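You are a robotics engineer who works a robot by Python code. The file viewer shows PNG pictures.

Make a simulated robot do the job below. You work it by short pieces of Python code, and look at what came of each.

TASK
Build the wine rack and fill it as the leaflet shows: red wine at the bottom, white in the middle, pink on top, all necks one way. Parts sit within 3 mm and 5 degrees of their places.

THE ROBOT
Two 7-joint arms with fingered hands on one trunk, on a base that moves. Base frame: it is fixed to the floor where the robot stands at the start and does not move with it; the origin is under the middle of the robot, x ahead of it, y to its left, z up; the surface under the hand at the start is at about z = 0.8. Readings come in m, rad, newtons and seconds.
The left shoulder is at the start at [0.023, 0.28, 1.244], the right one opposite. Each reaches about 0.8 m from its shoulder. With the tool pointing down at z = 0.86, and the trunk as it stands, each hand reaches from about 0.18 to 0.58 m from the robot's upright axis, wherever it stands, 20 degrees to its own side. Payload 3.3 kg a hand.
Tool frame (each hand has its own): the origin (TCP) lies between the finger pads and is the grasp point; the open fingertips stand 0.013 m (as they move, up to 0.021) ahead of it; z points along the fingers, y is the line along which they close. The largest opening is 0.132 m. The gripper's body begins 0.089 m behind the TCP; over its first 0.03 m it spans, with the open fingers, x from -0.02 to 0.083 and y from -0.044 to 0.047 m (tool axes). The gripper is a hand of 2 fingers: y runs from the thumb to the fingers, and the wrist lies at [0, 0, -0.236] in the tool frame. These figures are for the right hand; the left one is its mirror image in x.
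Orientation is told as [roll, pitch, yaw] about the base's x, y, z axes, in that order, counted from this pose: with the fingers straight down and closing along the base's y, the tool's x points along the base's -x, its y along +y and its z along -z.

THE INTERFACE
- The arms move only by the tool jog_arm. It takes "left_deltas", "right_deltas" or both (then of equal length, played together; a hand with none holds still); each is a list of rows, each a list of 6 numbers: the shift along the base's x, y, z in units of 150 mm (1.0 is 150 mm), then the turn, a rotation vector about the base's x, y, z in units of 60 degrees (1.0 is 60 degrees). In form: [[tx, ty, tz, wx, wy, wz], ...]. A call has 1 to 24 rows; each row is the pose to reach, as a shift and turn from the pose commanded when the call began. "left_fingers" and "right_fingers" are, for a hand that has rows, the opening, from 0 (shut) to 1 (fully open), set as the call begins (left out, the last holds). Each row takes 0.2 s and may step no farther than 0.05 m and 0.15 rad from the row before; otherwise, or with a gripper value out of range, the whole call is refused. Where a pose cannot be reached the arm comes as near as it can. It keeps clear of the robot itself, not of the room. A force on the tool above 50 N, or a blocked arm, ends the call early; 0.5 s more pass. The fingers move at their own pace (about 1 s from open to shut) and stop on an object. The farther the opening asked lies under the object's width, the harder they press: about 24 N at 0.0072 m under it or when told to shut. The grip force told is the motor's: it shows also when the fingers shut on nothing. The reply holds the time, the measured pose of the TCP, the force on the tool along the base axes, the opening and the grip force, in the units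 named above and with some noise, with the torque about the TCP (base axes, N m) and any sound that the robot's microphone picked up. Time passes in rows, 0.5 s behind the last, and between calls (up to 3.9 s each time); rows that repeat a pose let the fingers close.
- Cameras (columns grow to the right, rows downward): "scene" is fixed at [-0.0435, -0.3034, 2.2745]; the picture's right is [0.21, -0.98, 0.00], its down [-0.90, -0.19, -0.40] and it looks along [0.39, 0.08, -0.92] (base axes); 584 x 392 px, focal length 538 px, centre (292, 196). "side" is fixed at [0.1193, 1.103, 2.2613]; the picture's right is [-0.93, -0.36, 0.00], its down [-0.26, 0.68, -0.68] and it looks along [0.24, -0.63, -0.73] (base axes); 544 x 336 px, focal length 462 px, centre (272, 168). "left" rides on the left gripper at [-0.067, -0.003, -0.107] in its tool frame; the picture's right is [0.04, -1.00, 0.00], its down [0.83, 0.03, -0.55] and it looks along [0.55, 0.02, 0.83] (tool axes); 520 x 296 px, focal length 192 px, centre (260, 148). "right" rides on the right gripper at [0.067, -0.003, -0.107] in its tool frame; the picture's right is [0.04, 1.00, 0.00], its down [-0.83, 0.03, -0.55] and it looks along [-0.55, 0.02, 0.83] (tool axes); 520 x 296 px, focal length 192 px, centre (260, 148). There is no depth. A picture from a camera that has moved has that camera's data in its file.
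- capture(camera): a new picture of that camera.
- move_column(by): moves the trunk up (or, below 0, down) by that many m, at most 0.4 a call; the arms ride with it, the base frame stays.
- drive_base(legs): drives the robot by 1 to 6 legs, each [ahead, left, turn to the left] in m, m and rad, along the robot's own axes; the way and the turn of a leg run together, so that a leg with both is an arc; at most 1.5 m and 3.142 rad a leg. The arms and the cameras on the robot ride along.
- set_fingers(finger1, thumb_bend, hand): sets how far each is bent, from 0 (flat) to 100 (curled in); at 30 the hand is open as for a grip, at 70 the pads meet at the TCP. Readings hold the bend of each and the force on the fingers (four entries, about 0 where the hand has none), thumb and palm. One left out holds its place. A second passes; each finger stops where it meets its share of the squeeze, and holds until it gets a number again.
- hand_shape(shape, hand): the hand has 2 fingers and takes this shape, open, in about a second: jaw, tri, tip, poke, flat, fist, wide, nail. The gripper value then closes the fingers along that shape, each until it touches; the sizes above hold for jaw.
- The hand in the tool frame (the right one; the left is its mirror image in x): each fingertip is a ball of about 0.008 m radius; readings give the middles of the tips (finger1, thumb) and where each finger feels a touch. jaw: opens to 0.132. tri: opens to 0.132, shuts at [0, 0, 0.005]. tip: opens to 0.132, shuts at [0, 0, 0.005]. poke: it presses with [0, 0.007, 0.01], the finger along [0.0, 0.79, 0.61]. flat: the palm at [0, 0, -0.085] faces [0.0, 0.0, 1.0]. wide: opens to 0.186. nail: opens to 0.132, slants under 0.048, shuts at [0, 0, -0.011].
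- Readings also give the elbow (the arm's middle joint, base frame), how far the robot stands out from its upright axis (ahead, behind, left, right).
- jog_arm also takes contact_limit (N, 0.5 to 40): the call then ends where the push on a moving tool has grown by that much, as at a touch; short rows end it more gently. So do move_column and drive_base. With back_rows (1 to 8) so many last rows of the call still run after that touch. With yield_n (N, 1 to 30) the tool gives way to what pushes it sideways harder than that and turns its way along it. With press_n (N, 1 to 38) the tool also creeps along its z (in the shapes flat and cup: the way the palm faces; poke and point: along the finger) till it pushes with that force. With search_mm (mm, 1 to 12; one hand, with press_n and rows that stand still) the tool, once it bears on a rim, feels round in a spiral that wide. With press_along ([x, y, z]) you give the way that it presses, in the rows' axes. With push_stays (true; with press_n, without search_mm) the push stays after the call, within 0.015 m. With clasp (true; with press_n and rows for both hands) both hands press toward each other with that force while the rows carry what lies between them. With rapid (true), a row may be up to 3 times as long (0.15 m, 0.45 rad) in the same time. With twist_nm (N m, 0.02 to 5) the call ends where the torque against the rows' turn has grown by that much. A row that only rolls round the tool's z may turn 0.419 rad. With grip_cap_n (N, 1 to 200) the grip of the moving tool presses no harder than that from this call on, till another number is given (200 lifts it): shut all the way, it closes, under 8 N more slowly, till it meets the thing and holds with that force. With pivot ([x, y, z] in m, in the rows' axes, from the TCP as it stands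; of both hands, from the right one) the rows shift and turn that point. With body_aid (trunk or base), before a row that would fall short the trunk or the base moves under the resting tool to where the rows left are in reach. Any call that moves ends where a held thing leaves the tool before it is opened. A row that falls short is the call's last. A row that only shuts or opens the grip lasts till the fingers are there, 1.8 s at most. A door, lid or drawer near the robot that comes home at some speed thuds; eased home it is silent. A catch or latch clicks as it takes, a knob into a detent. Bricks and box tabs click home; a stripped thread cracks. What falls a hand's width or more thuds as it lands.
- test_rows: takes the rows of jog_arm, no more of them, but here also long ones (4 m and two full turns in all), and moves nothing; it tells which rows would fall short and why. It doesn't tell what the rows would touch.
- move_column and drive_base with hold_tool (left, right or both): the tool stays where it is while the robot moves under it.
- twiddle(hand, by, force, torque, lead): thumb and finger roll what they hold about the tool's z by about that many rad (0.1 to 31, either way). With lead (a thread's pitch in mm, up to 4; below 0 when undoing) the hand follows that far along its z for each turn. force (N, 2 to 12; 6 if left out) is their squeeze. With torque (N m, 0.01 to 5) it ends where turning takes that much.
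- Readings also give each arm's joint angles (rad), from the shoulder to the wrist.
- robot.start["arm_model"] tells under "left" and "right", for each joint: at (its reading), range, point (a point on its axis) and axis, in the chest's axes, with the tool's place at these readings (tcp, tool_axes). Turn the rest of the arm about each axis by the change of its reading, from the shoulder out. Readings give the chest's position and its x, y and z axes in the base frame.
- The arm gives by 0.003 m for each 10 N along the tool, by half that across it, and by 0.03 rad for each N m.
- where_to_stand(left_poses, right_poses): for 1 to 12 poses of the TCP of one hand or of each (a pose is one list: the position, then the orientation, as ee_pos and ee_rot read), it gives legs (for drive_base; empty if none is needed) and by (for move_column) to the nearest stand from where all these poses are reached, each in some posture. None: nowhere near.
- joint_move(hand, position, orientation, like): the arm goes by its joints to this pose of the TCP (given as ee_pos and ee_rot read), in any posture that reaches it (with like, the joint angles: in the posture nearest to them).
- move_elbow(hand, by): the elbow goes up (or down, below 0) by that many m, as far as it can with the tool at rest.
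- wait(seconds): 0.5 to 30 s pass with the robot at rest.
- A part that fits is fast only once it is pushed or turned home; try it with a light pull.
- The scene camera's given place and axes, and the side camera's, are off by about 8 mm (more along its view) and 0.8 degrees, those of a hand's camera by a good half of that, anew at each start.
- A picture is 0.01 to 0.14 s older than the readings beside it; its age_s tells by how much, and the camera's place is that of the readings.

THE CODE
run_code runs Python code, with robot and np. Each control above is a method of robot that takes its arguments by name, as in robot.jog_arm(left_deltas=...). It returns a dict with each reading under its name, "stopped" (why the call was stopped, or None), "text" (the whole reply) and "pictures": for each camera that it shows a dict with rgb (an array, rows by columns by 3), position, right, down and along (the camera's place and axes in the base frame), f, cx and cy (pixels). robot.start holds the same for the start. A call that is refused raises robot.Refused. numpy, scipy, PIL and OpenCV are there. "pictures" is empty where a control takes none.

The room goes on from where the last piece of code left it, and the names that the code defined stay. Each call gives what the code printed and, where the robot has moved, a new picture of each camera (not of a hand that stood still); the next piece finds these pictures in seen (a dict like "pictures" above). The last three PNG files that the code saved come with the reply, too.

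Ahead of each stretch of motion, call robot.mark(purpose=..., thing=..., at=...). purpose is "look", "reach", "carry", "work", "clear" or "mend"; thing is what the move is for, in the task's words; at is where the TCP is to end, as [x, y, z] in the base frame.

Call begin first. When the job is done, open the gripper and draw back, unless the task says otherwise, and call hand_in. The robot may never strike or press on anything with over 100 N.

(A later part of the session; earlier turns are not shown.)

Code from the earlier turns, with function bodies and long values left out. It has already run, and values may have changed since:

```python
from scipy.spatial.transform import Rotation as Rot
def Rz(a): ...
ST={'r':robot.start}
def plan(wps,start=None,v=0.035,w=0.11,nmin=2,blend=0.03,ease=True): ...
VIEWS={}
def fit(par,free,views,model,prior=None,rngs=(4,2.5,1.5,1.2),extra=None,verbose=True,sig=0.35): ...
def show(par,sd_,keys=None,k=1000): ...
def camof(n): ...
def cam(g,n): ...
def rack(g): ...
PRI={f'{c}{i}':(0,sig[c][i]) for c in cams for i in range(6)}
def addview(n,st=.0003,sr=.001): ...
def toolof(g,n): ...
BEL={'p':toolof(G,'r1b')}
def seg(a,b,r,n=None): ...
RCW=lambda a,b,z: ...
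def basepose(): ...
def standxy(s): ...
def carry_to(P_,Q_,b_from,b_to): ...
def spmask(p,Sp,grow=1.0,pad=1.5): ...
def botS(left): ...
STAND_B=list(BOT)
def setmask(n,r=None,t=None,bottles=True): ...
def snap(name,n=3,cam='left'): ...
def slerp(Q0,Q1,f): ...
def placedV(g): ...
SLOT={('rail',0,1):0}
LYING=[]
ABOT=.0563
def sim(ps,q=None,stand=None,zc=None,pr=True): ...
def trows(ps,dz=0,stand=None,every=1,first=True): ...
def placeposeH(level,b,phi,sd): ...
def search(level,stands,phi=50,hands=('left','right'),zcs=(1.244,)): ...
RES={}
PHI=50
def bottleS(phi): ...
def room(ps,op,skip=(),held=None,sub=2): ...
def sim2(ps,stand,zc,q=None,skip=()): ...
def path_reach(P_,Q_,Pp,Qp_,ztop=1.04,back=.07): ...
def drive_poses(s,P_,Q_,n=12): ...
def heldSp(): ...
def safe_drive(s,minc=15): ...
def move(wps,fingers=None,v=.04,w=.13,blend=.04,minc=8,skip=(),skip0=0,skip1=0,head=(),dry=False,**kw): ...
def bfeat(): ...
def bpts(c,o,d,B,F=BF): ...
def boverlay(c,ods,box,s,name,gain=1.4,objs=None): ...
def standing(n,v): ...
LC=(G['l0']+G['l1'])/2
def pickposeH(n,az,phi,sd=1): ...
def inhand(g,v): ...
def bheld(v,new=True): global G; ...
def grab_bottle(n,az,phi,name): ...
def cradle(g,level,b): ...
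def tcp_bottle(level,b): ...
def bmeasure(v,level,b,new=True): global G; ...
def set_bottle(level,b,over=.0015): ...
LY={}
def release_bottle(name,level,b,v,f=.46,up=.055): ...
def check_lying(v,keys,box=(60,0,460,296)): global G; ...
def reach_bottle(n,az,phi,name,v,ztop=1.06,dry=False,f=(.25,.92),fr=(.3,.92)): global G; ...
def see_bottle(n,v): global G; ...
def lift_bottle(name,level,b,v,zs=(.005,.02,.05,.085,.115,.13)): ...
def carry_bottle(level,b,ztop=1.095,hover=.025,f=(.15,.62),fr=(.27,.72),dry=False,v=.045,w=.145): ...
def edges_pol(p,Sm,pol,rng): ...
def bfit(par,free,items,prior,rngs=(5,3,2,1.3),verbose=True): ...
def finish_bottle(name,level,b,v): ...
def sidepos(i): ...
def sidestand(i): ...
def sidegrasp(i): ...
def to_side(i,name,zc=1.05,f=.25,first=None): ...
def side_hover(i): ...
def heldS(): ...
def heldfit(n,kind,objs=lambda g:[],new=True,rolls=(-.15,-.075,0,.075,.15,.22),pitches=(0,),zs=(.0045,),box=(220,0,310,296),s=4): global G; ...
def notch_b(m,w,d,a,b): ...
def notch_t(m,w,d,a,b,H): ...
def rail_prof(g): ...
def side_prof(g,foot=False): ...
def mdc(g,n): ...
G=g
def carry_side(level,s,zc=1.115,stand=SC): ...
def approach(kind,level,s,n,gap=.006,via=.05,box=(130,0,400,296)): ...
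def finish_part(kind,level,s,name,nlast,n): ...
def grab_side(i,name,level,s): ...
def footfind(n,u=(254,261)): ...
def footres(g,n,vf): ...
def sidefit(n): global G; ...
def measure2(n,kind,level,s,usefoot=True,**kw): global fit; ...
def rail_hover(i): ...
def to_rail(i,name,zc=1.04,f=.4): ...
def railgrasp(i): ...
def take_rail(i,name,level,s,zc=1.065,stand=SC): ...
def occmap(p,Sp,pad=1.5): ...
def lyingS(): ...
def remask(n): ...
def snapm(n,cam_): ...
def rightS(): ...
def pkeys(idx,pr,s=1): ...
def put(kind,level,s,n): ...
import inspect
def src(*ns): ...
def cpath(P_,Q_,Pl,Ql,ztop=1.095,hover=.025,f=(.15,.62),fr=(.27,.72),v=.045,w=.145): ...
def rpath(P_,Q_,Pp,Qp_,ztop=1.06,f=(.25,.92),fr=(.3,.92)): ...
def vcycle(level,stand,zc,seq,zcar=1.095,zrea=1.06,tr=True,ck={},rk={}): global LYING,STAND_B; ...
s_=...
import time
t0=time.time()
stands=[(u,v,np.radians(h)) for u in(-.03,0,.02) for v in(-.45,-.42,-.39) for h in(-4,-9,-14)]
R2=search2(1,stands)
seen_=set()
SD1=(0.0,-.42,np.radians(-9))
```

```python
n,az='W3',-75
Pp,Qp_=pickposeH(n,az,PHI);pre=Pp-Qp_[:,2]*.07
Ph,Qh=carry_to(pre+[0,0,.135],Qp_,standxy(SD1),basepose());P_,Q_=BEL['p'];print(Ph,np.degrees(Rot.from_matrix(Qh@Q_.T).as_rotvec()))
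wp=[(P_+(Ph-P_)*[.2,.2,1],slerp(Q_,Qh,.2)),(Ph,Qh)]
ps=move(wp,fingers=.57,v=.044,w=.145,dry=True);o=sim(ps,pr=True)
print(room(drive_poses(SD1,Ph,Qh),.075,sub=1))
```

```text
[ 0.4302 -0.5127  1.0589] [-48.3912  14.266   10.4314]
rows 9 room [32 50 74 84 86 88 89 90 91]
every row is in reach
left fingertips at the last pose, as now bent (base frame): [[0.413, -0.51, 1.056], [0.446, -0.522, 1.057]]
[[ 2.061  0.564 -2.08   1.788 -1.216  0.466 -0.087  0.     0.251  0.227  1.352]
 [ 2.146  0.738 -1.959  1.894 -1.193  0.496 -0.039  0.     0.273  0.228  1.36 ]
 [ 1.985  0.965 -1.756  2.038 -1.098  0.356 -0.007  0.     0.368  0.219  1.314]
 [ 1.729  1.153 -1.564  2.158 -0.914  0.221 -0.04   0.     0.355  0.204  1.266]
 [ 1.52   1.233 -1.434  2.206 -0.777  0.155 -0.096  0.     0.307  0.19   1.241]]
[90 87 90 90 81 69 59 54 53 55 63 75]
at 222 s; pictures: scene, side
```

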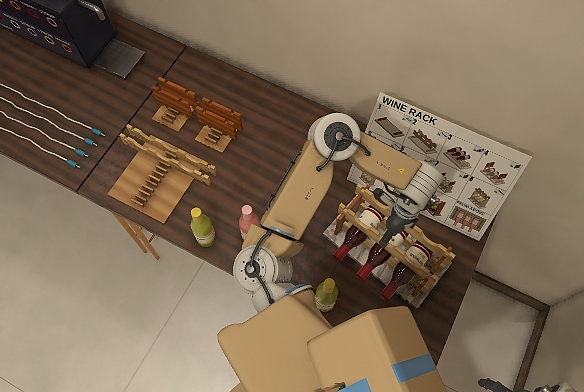

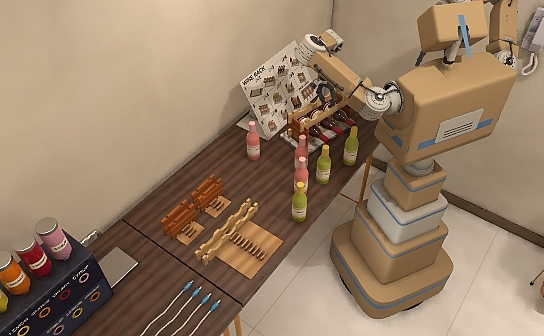

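```python
robot.mark(purpose='reach',thing='first white wine bottle',at=Pp.tolist())
r=move(wp,fingers=.57,v=.044,w=.145)
r=safe_drive(SD1)
r=move([(pre+[0,0,.06],Qp_),(pre,Qp_)],v=.04)
see_bottle(n,'b4a')
```

```text
rows 9 room [32 50 74 84 86 88 89 90 91]
t 224.6  pos [ 0.4299 -0.5128  1.0592] rot [-0.5 49.4 69. ] F [-0.4, 1.1, 1.0] T [0.01, -0.01, 0.01] w 0.0747 ff 0.0 0.0 q [ 1.93  1.23 -1.93  2.24 -0.6   0.15 -0.05]
drive room 53 280
t 226.8  pos [ 0.297  -0.277   1.0572] rot [ -0.4  49.6 105. ] F [0.4, 1.0, 0.0] T [0.02, 0.02, 0.02] w 0.0747 ff 0.0 0.0 q [ 1.92  1.22 -1.93  2.24 -0.6   0.15 -0.06]
base off [-0.0008 -0.0017 -0.0029]
rows 5 room [61 48 42 38 35]
t 229.0  pos [ 0.2956 -0.2777  0.9247] rot [ -0.2  50.  104.8] F [-0.7, -0.2, 1.1] T [-0.02, 0.02, 0.0] w 0.0748 ff 0.0 0.1 q [ 1.53  1.13 -2.08  2.06 -0.25  0.03 -0.4 ]
points 144, median 0.19 px, inliers 0.94
b4a_0=0.11(0.84)  b4a_1=0.28(0.31)  b4a_2=0.17(0.83)  b4a_3=-1.97(1.56)  b4a_4=0.37(1.95)  b4a_5=2.24(0.89)  W3x=310.47(0.87)  W3y=-331.96(0.84)
moved [-0.2 -0.5]
at 229 s; pictures: scene, right, left, side, a.png
```

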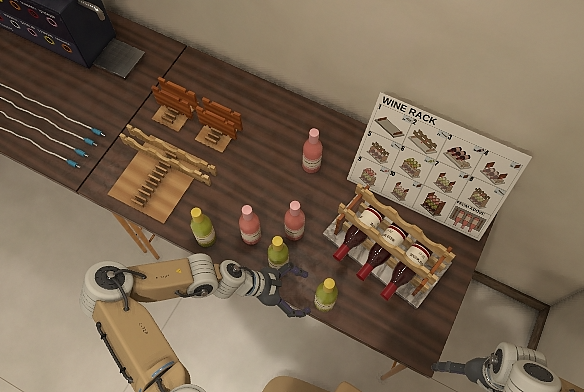

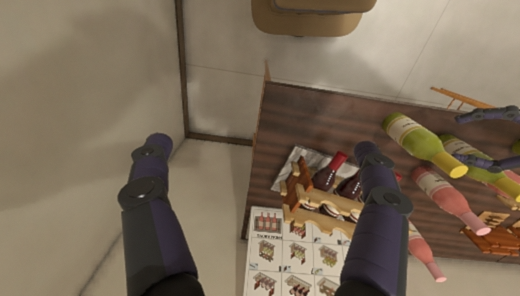

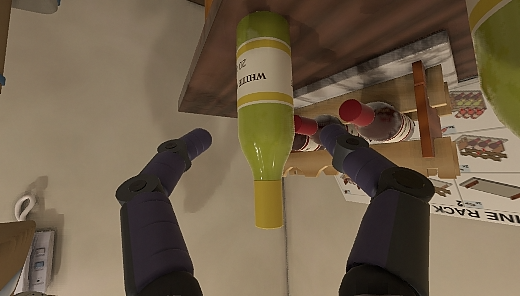

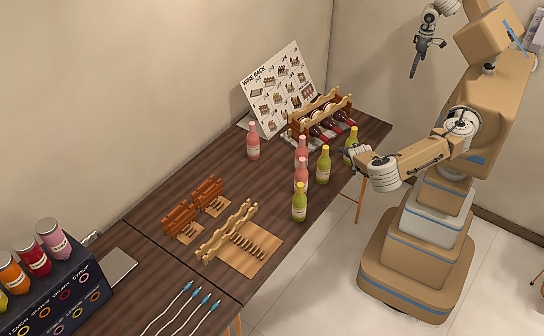

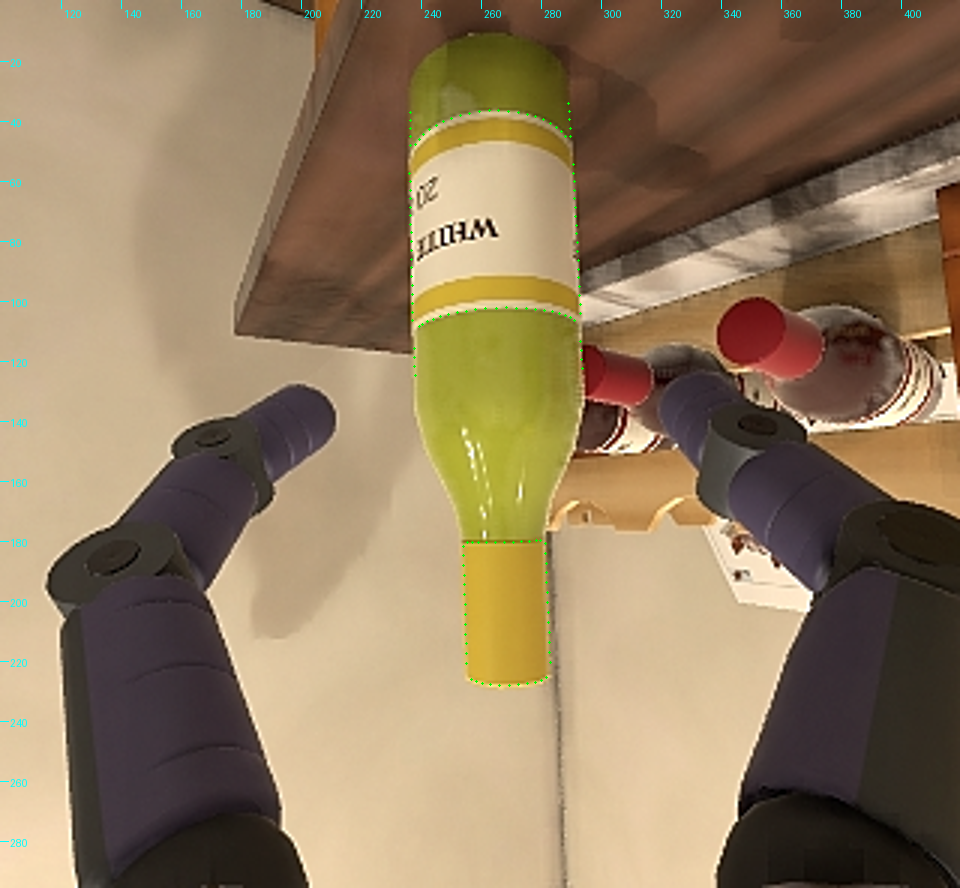

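```python
name='first white wine bottle'
grab_bottle(n,az,PHI,name);lift_bottle(name,1,-.08,'b4b')
ps=carry_bottle(1,-.08,dry=True)
```

```text
rows 6 room [40 41 45 49 52 52]
t 230.6  pos [ 0.3111 -0.3304  0.8796] rot [ -0.1  50.1 104.8] F [-1.1, -0.5, -0.8] T [0.0, -0.02, -0.01] w 0.0748 ff 0.1 0.1 q [ 1.37  0.89 -2.05  1.88 -0.14 -0.04 -0.38]
t 232.5  pos [ 0.3113 -0.3305  0.8795] rot [ -0.1  50.1 104.8] F [0.6, -0.5, 0.2] T [0.0, 0.0, -0.01] w 0.0484 ff 21.5 21.7 q [ 1.37  0.89 -2.05  1.88 -0.14 -0.04 -0.38]
[[-0.0004, 0.0279, 0.005], [-0.0008, -0.026, 0.0047]] [[0.0, 0.0333, 0.0054], [-0.0012, -0.0308, 0.0039]]
t 234.0  pos [ 0.3107 -0.3304  1.0088] rot [  0.2  49.8 105. ] F [-0.3, 0.1, -3.4] T [0.01, -0.01, 0.01] w 0.0487 ff 21.8 21.7 q [ 1.72  1.01 -1.94  2.13 -0.45 -0.01 -0.09]
points 100, median 0.17 px, inliers 0.93
kx=-2.08(0.06)  ky=0.90(0.05)  kz=2.11(0.08)  kt=-28.38(1.75)  ks=0.31(0.95)
rows 21 room [ 86  86  93 105 116 126 115 105  97  90  86  85  85  83  78  73  67  59  44  21   9]
every row is in reach
left fingertips at the last pose, as now bent (base frame): [[0.457, -0.51, 0.99], [0.426, -0.566, 0.99]]
at 234 s; pictures: scene, left, side
```

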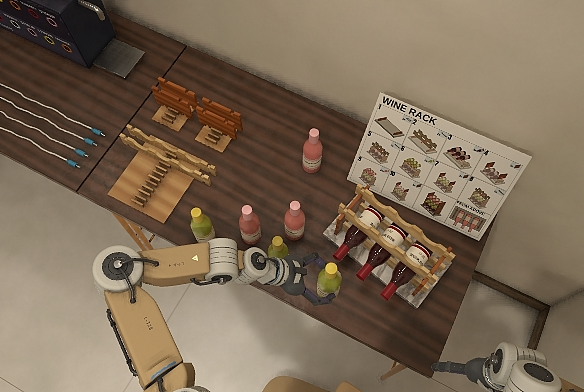

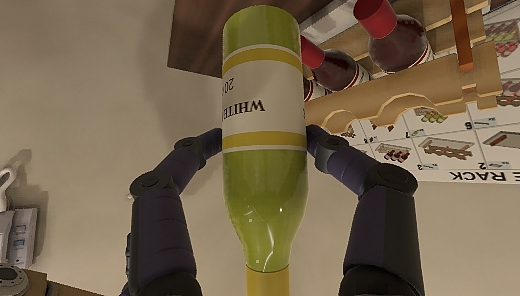

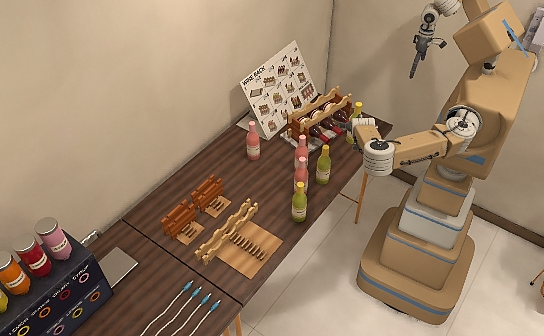

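```python
def bmeasure(v,level,b,new=True):
    global G
    if new: snap(v)
    bheld(v,new=False);setmask(v);m0=VIEWS[v]['mask'].copy();c,o,d=inhand(G,v)
    VIEWS[v]['mask']=m0|spmask(c,np.r_[seg(o+d*.012,o+d*.11,.029,12),seg(o+d*.125,o+d*.186,.02,8)]);VIEWS[v]['occ']=occmap(c,np.r_[lyingS(),botS(STAND_B)])
    ks=addview(v,.001,.0025);md=lambda g,n:(cam(g,n),rack(g)+placedV(g),None);pr=dict(PRI);pk=pkeys([SLOT['rail',level,a] for a in(1,-1)],pr,.6)
    G,sd_=fit(G,ks+pk,[v],md,pr,rngs=(4,3,2,1.2));show(G,sd_,ks);BEL['p']=toolof(G,v)
    c,o,d=inhand(G,v);o0,d0=cradle(G,level,b);Rr=Rz(G['ba'])
    print('bottle off (a,b,z mm) at the label',np.round(Rr.T@(o+d*LC-o0-d0*LC)*1000,2),'lean mrad',np.round(Rr.T@(d-d0)*1000,1))
    boverlay(c,[(o,d)],(60,0,460,296),3.3,'a.png',objs=md(G,v)[1])
def check_lying(v,keys,box=(60,0,460,296)):
    global G
    remask(v)
    ks=addview(v,.001,.0025);md=lambda g,n:(cam(g,n),rack(g)+placedV(g),None)
    G,sd_=fit(G,ks,[v],md,PRI,rngs=(4,3,2,1.2));occ=VIEWS[v].pop('occ')
    if camof(v)=='left': BEL['p']=toolof(G,v)
    Rr=Rz(G['ba']);ods=[]
    for level,b in keys:
        o0,d0=cradle(G,level,b);K=['ya','yb','yz','yt','ys'];g=dict(G);g.update({k:0. for k in K})
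        def fn(g):
            d=d0+Rr@[0,g['ys'],g['yt']];d/=np.linalg.norm(d);return cam(g,v),o0+d0*LC+Rr@[g['ya'],g['yb'],g['yz']]-d*LC,d
        g,s_=bfit(g,K,[(v,fn,None)],{k:(0,s) for k,s in zip(K,[.005,.001,.0007,.01,.02])},rngs=(5,3,2,1.3));print(level,b,end=' ');show(g,s_);ods.append(fn(g)[1:]);LYING[LY[level,b]]=fn(g)[1:]
    VIEWS[v]['occ']=occ
    boverlay(cam(G,v),ods,box,3.3,'b.png',objs=md(G,v)[1])
r=carry_bottle(1,-.08);bmeasure('b4c',1,-.08)
```

```text
rows 21 room [ 86  86  93 105 116 126 115 105  97  90  86  85  85  83  78  73  67  59  44  21   9]
t 239.4  pos [ 0.439  -0.5375  0.9936] rot [  0.  -41.9 -28.1] F [0.5, -0.1, -3.6] T [-0.02, 0.02, -0.01] w 0.0483 ff 22.7 22.5 q [ 1.86 -0.23 -2.15  1.19 -0.77 -0.2  -1.95]
points 103, median 0.13 px, inliers 0.94
kx=-2.09(0.06)  ky=1.08(0.05)  kz=2.31(0.10)  kt=-33.25(1.99)  ks=2.77(0.93)
{'b4c': (1001, 0.15)}
b4c_0=-0.70(0.18)  b4c_1=1.23(0.18)  b4c_2=0.95(0.11)  b4c_3=0.94(0.78)  b4c_4=0.86(0.71)  b4c_5=1.41(0.33)
bottle off (a,b,z mm) at the label [ 1.25  0.27 24.07] lean mrad [ 0.  -2.7  2.1]
at 239 s; pictures: scene, left, side, a.png
```

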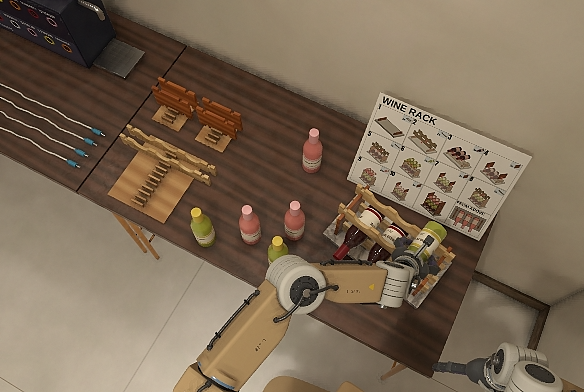

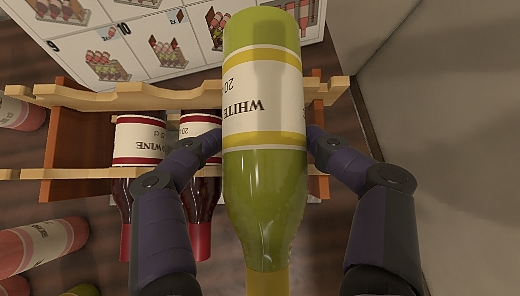

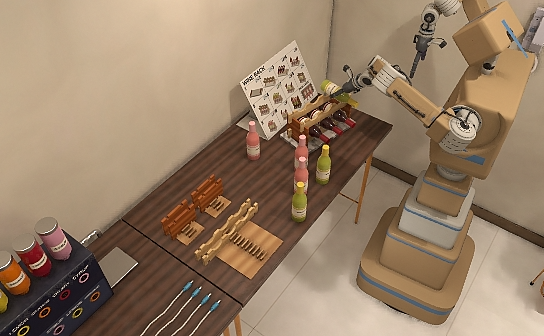

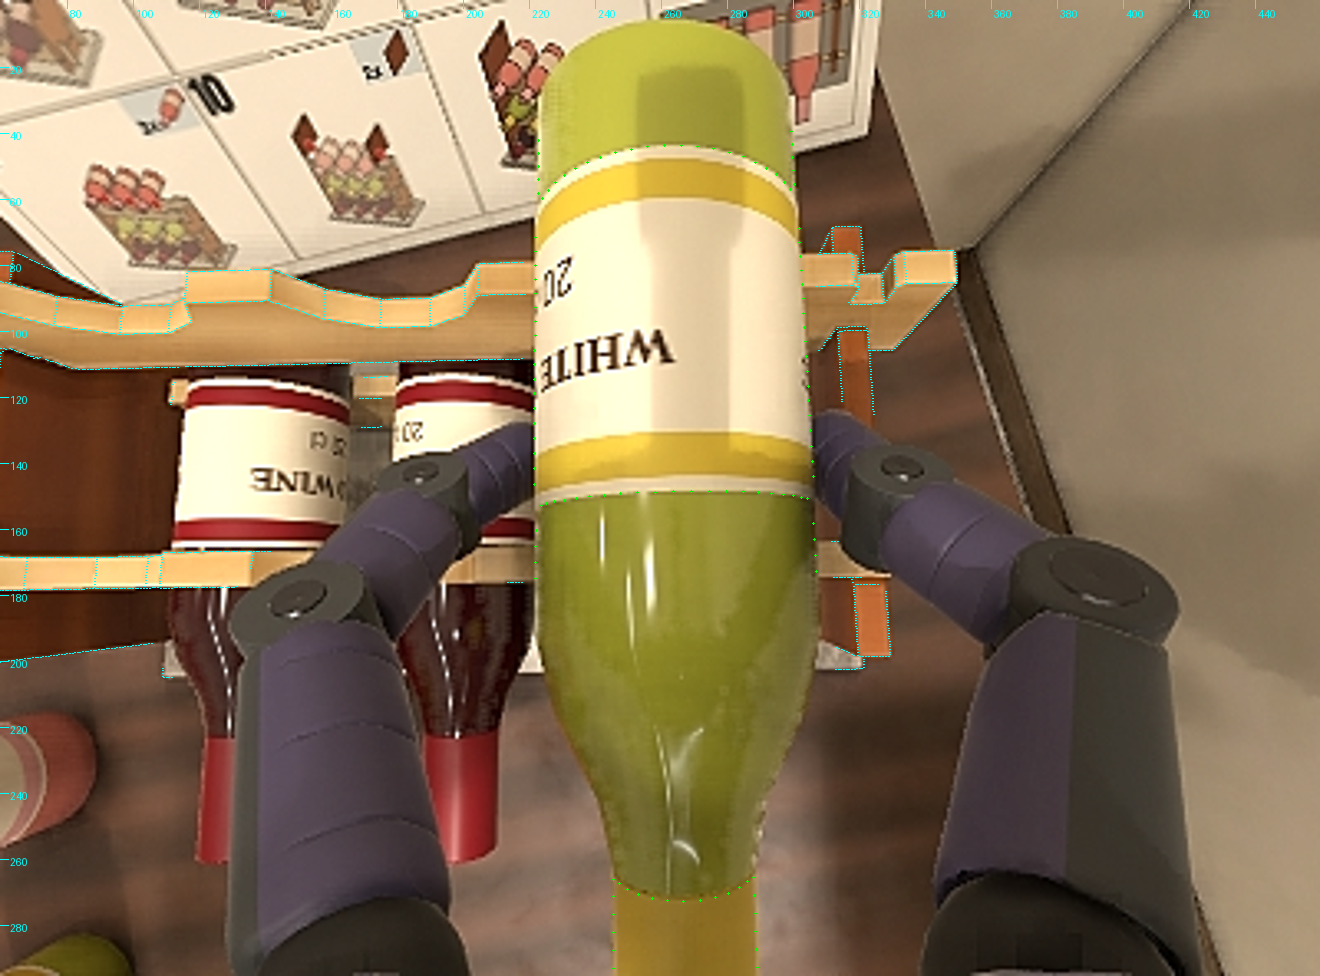

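```python
finish_bottle(name,1,-.08,'b4')
reach_bottle('W1',-55,PHI,'second white wine bottle','b5a',dry=True)
```

```text
t 241.4  pos [ 0.4374 -0.5381  0.9686] rot [  0.1 -41.9 -27.9] F [-0.4, 1.0, 0.4] T [0.01, 0.01, 0.0] w 0.0483 ff 22.9 21.9 q [ 1.74 -0.21 -2.06  1.16 -0.8  -0.31 -2.06]
points 103, median 0.12 px, inliers 0.92
kx=-2.27(0.06)  ky=1.07(0.05)  kz=2.08(0.11)  kt=-30.63(2.06)  ks=3.35(1.01)
{'b4d': (1061, 0.16)}
b4d_0=-0.44(0.15)  b4d_1=1.10(0.14)  b4d_2=1.14(0.10)  b4d_3=-1.70(0.65)  b4d_4=2.03(0.60)  b4d_5=0.82(0.28)
bottle off (a,b,z mm) at the label [-0.9  -0.   -0.06] lean mrad [-0.   1.  -0.9]
t 245.8  pos [ 0.4238 -0.5289  1.021 ] rot [  0.1 -41.9 -27.9] F [-0.4, 0.2, -0.5] T [0.03, 0.03, -0.05] w 0.0589 ff 0.0 0.0 q [ 1.87 -0.15 -1.98  1.31 -0.91 -0.29 -1.98]
{'b4e': (988, 0.16)}
points 144, median 0.18 px, inliers 0.91
1 -0.08 ya=-1.38(0.06)  yb=-0.07(0.06)  yz=0.11(0.17)  yt=-2.53(2.29)  ys=2.84(0.92)
rows 23 room [ 28  28  35  49  69  93 110  85  62  42  28  27  31  48  72  74  78  64  45  29  35  38  35]
every row is in reach
left fingertips at the last pose, as now bent (base frame): [[0.36, 0.054, 0.92], [0.421, 0.097, 0.921]]
at 246 s; pictures: scene, left, side, a.png, b.png
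```

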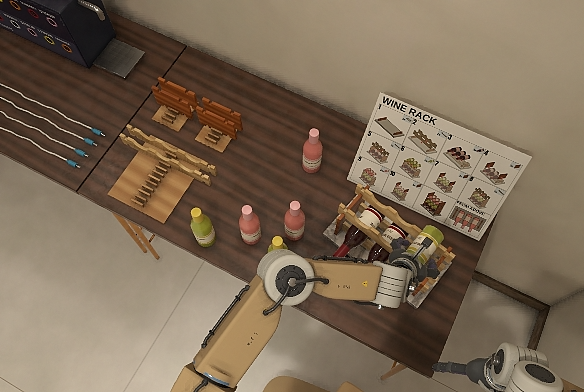

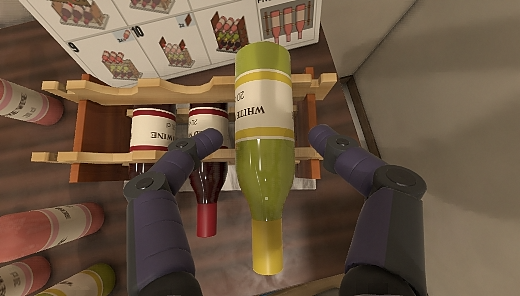

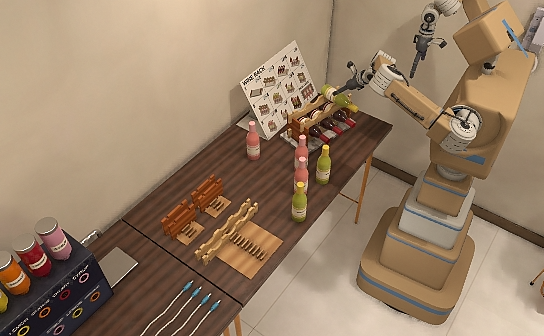

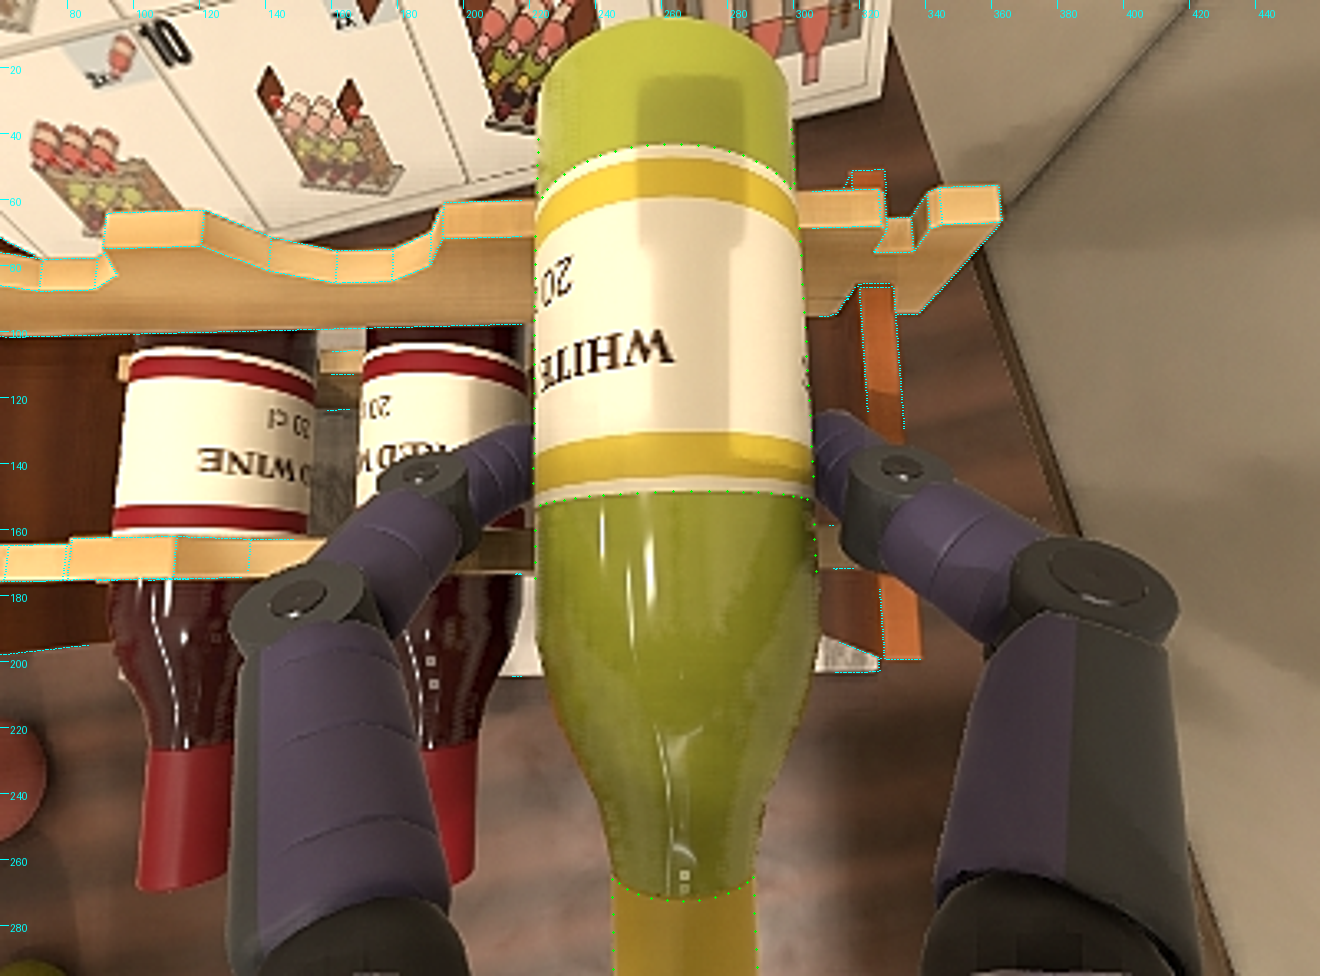

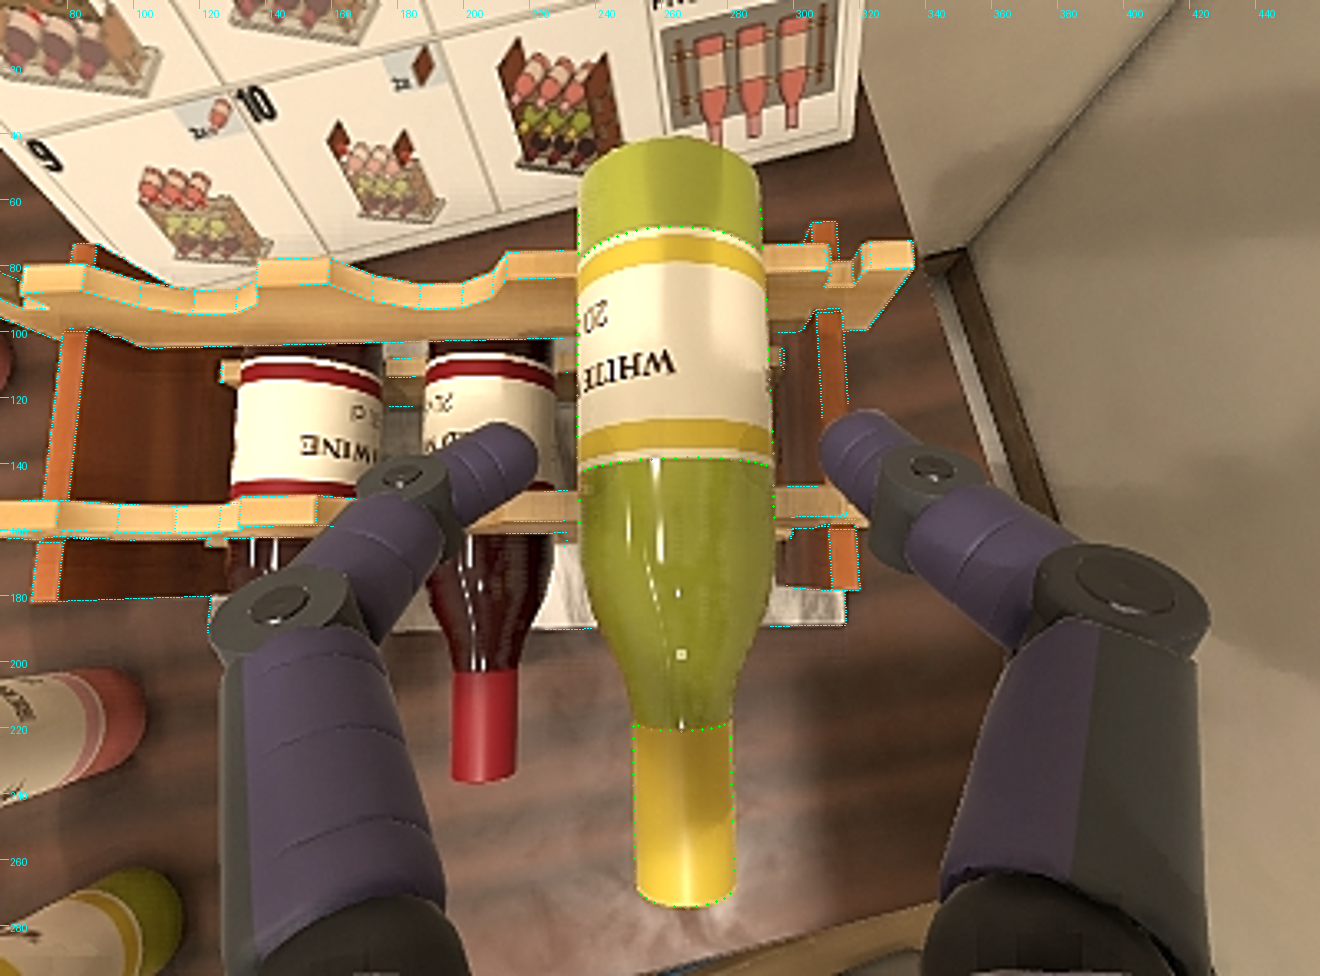

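```python
n,az,name='W1',-55,'second white wine bottle'
reach_bottle(n,az,PHI,name,'b5a',ztop=1.07)
```

```text
rows 23 room [ 29  29  38  55  76 101 115  89  67  47  37  37  42  58  80  84  84  71  50  31  36  39  35]
t 251.4  pos [0.3874 0.0765 0.9229] rot [ -0.2  49.6 124.4] F [-0.8, 0.7, 0.4] T [-0.04, 0.04, 0.0] w 0.0738 ff 0.0 0.0 q [ 1.28  1.37 -1.74  1.   -0.56  0.93 -0.8 ]
points 143, median 0.18 px, inliers 0.96
b5a_0=0.09(0.84)  b5a_1=0.83(0.30)  b5a_2=0.31(0.83)  b5a_3=-2.70(1.53)  b5a_4=0.30(1.95)  b5a_5=1.69(0.84)  W1x=419.13(0.86)  W1y=34.21(0.85)
moved [-0.6  0.2]
at 251 s; pictures: scene, left, side, a.png
```

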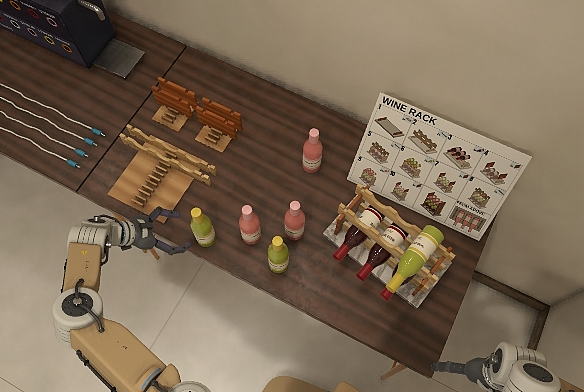

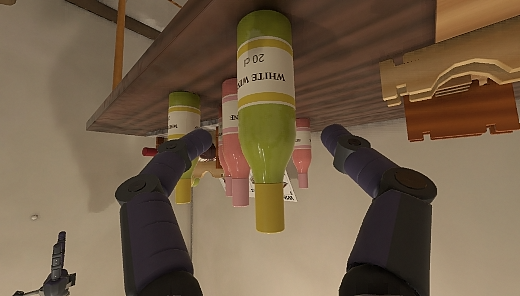

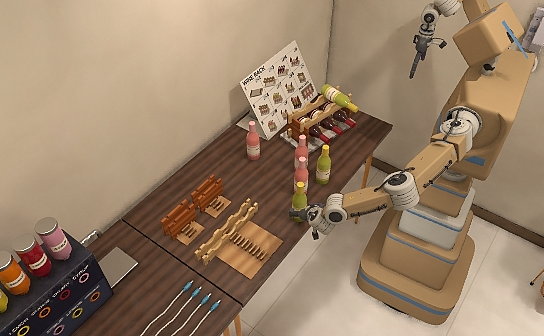

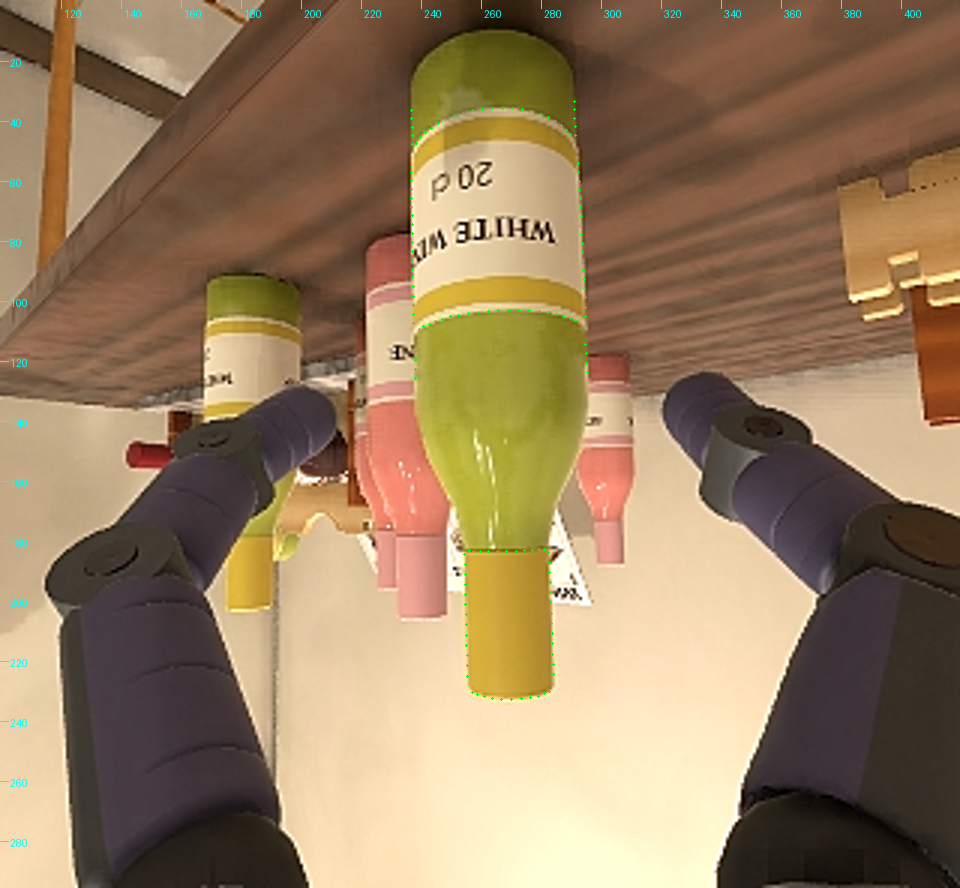

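```python
grab_bottle(n,az,PHI,name);lift_bottle(name,1,0,'b5b')
r=carry_bottle(1,0,ztop=1.105);bmeasure('b5c',1,0)
```

```text
rows 5 room [104  91  79  70  65]
t 252.9  pos [0.4197 0.0374 0.8785] rot [ -0.2  49.9 125.1] F [-0.3, -0.8, -1.1] T [-0.01, 0.0, 0.03] w 0.0738 ff 0.1 0.1 q [ 1.09  1.23 -1.64  0.94 -0.38  0.85 -0.68]
t 254.7  pos [0.4197 0.0372 0.8784] rot [ -0.2  49.9 125. ] F [0.3, -1.1, 0.7] T [-0.04, 0.01, -0.01] w 0.0491 ff 22.3 22.1 q [ 1.09  1.23 -1.64  0.95 -0.38  0.85 -0.68]
[[0.0002, 0.0286, 0.0047], [-0.0003, -0.0255, 0.0041]] [[-0.0004, 0.0329, 0.0055], [0.0001, -0.0308, 0.0041]]
t 256.4  pos [0.4197 0.0361 1.0086] rot [ -0.2  49.9 125.1] F [-0.5, 0.1, -4.5] T [0.01, 0.0, 0.0] w 0.0488 ff 22.6 22.6 q [ 1.57  1.39 -1.65  1.15 -0.91  0.74 -0.79]
points 106, median 0.14 px, inliers 0.98
kx=0.41(0.06)  ky=0.90(0.05)  kz=3.36(0.08)  kt=-14.23(1.76)  ks=-3.49(0.84)
rows 22 room [74 66 56 47 45 43 37 35 38 46 53 51 53 59 73 87 79 73 62 46 24 11]
t 261.3  pos [ 0.4786 -0.4686  0.9977] rot [ -0.2 -40.7 -28. ] F [0.0, -0.1, -4.0] T [-0.03, 0.06, 0.0] w 0.0485 ff 22.8 22.7 q [ 1.77  0.04 -1.98  1.26 -0.8  -0.27 -2.24]
points 106, median 0.15 px, inliers 0.94
kx=0.47(0.06)  ky=1.22(0.05)  kz=3.83(0.09)  kt=-9.17(1.97)  ks=-6.80(0.87)
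{'b5c': (641, 0.14)}
b5c_0=0.59(0.31)  b5c_1=-0.40(0.28)  b5c_2=0.72(0.10)  b5c_3=-0.88(1.20)  b5c_4=0.32(1.05)  b5c_5=-0.02(0.67)
bottle off (a,b,z mm) at the label [ 2.04  0.18 24.84] lean mrad [ 0.  -3.6 -1.2]
at 261 s; pictures: scene, left, side, a.png
```

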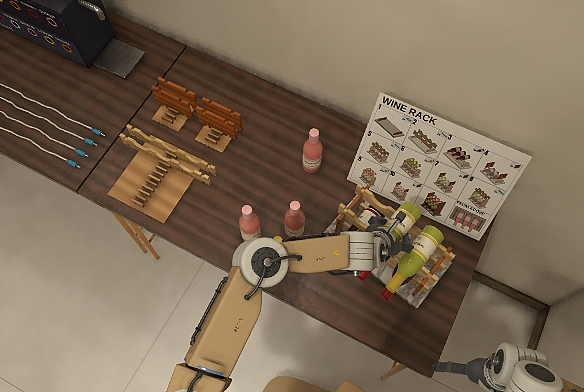

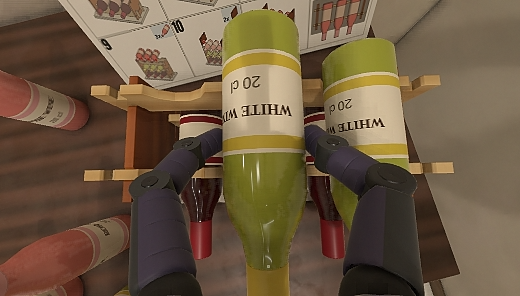

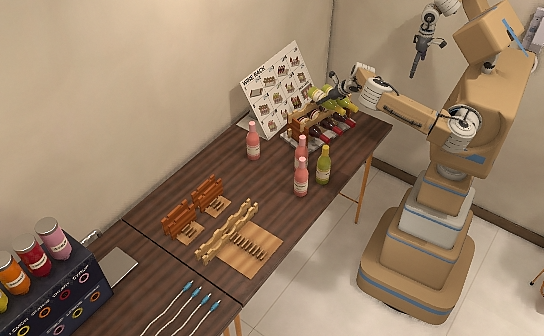

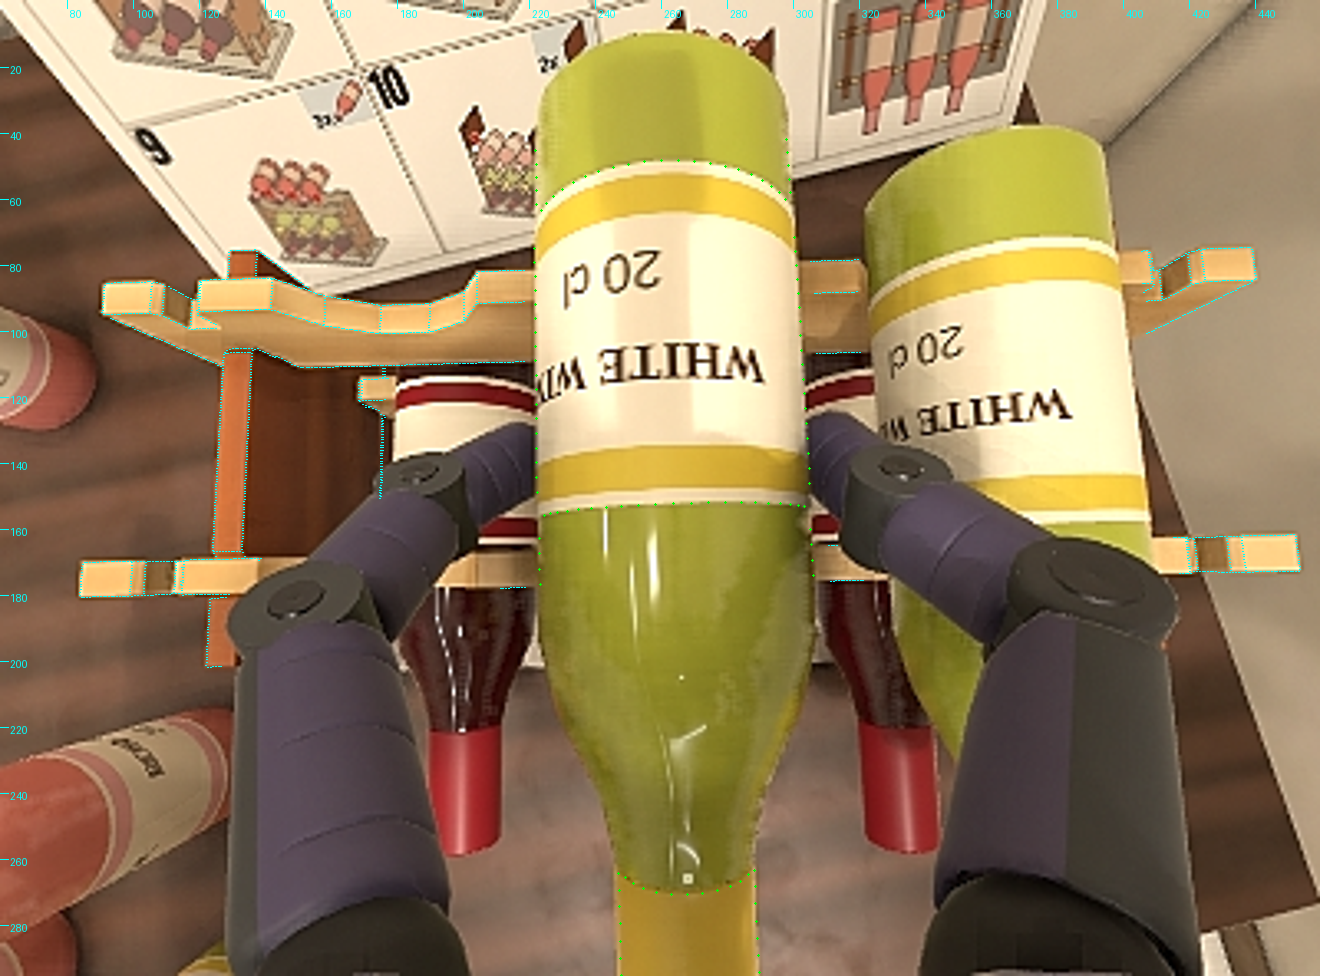

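```python
AA=Rz(G['ba'])[:,0]
BEL['p']=(BEL['p'][0]-AA*.0007,BEL['p'][1])
finish_bottle(name,1,0,'b5')
for az_ in(-38,-45,-50):
    Pp,Qp_=pickposeH('W2',az_,PHI);print(az_,room([(Pp-Qp_[:,2]*.07,Qp_),(Pp,Qp_)],.075,skip=('W2',),sub=6));reach_bottle('W2',az_,PHI,'third white wine bottle','b6a',dry=True)
```

```text
t 263.1  pos [ 0.4773 -0.468   0.9721] rot [ -0.1 -40.9 -28.4] F [-0.2, 0.5, -1.1] T [-0.02, 0.03, 0.03] w 0.0486 ff 23.1 22.8 q [ 1.72  0.04 -2.    1.25 -0.76 -0.3  -2.26]
points 106, median 0.19 px, inliers 0.91
kx=0.41(0.06)  ky=1.23(0.05)  kz=3.67(0.11)  kt=-11.17(2.15)  ks=-6.62(0.96)
{'b5d': (820, 0.16)}
b5d_0=-0.45(0.21)  b5d_1=1.79(0.23)  b5d_2=1.53(0.09)  b5d_3=-0.78(0.98)  b5d_4=0.27(0.79)  b5d_5=-1.56(0.63)
bottle off (a,b,z mm) at the label [ 0.46 -0.11 -0.3 ] lean mrad [ 0.  -2.1 -1.2]
t 265.4  pos [ 0.4637 -0.4602  1.024 ] rot [ -0.1 -40.9 -28.4] F [0.0, -0.5, 1.1] T [0.01, 0.01, -0.03] w 0.0597 ff 0.0 0.0 q [ 1.87  0.08 -1.97  1.39 -0.85 -0.26 -2.15]
{'b5e': (654, 0.13)}
points 144, median 0.16 px, inliers 0.94
1 0 ya=0.47(0.06)  yb=-0.23(0.06)  yz=0.05(0.18)  yt=-0.75(2.28)  ys=-2.46(0.88)
-38 [26]
rows 24 room [27 35 40 47 56 66 76 83 87 94 92 86 81 77 73 70 68 67 66 55 38 39 38 35]
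every row is in reach
left fingertips at the last pose, as now bent (base frame): [[0.324, -0.181, 0.92], [0.371, -0.121, 0.921]]
-45 [22]
rows 24 room [28 35 40 47 55 65 75 85 91 95 87 81 76 71 67 64 63 63 64 54 38 40 38 35]
every row is in reach
left fingertips at the last pose, as now bent (base frame): [[0.325, -0.173, 0.92], [0.379, -0.119, 0.921]]
-50 [18]
rows 23 room [28 35 40 47 57 67 78 88 96 89 81 74 69 64 61 60 60 62 56 38 40 38 34]
every row is in reach
left fingertips at the last pose, as now bent (base frame): [[0.326, -0.168, 0.92], [0.384, -0.118, 0.921]]
at 265 s; pictures: scene, left, side, a.png, b.png
```

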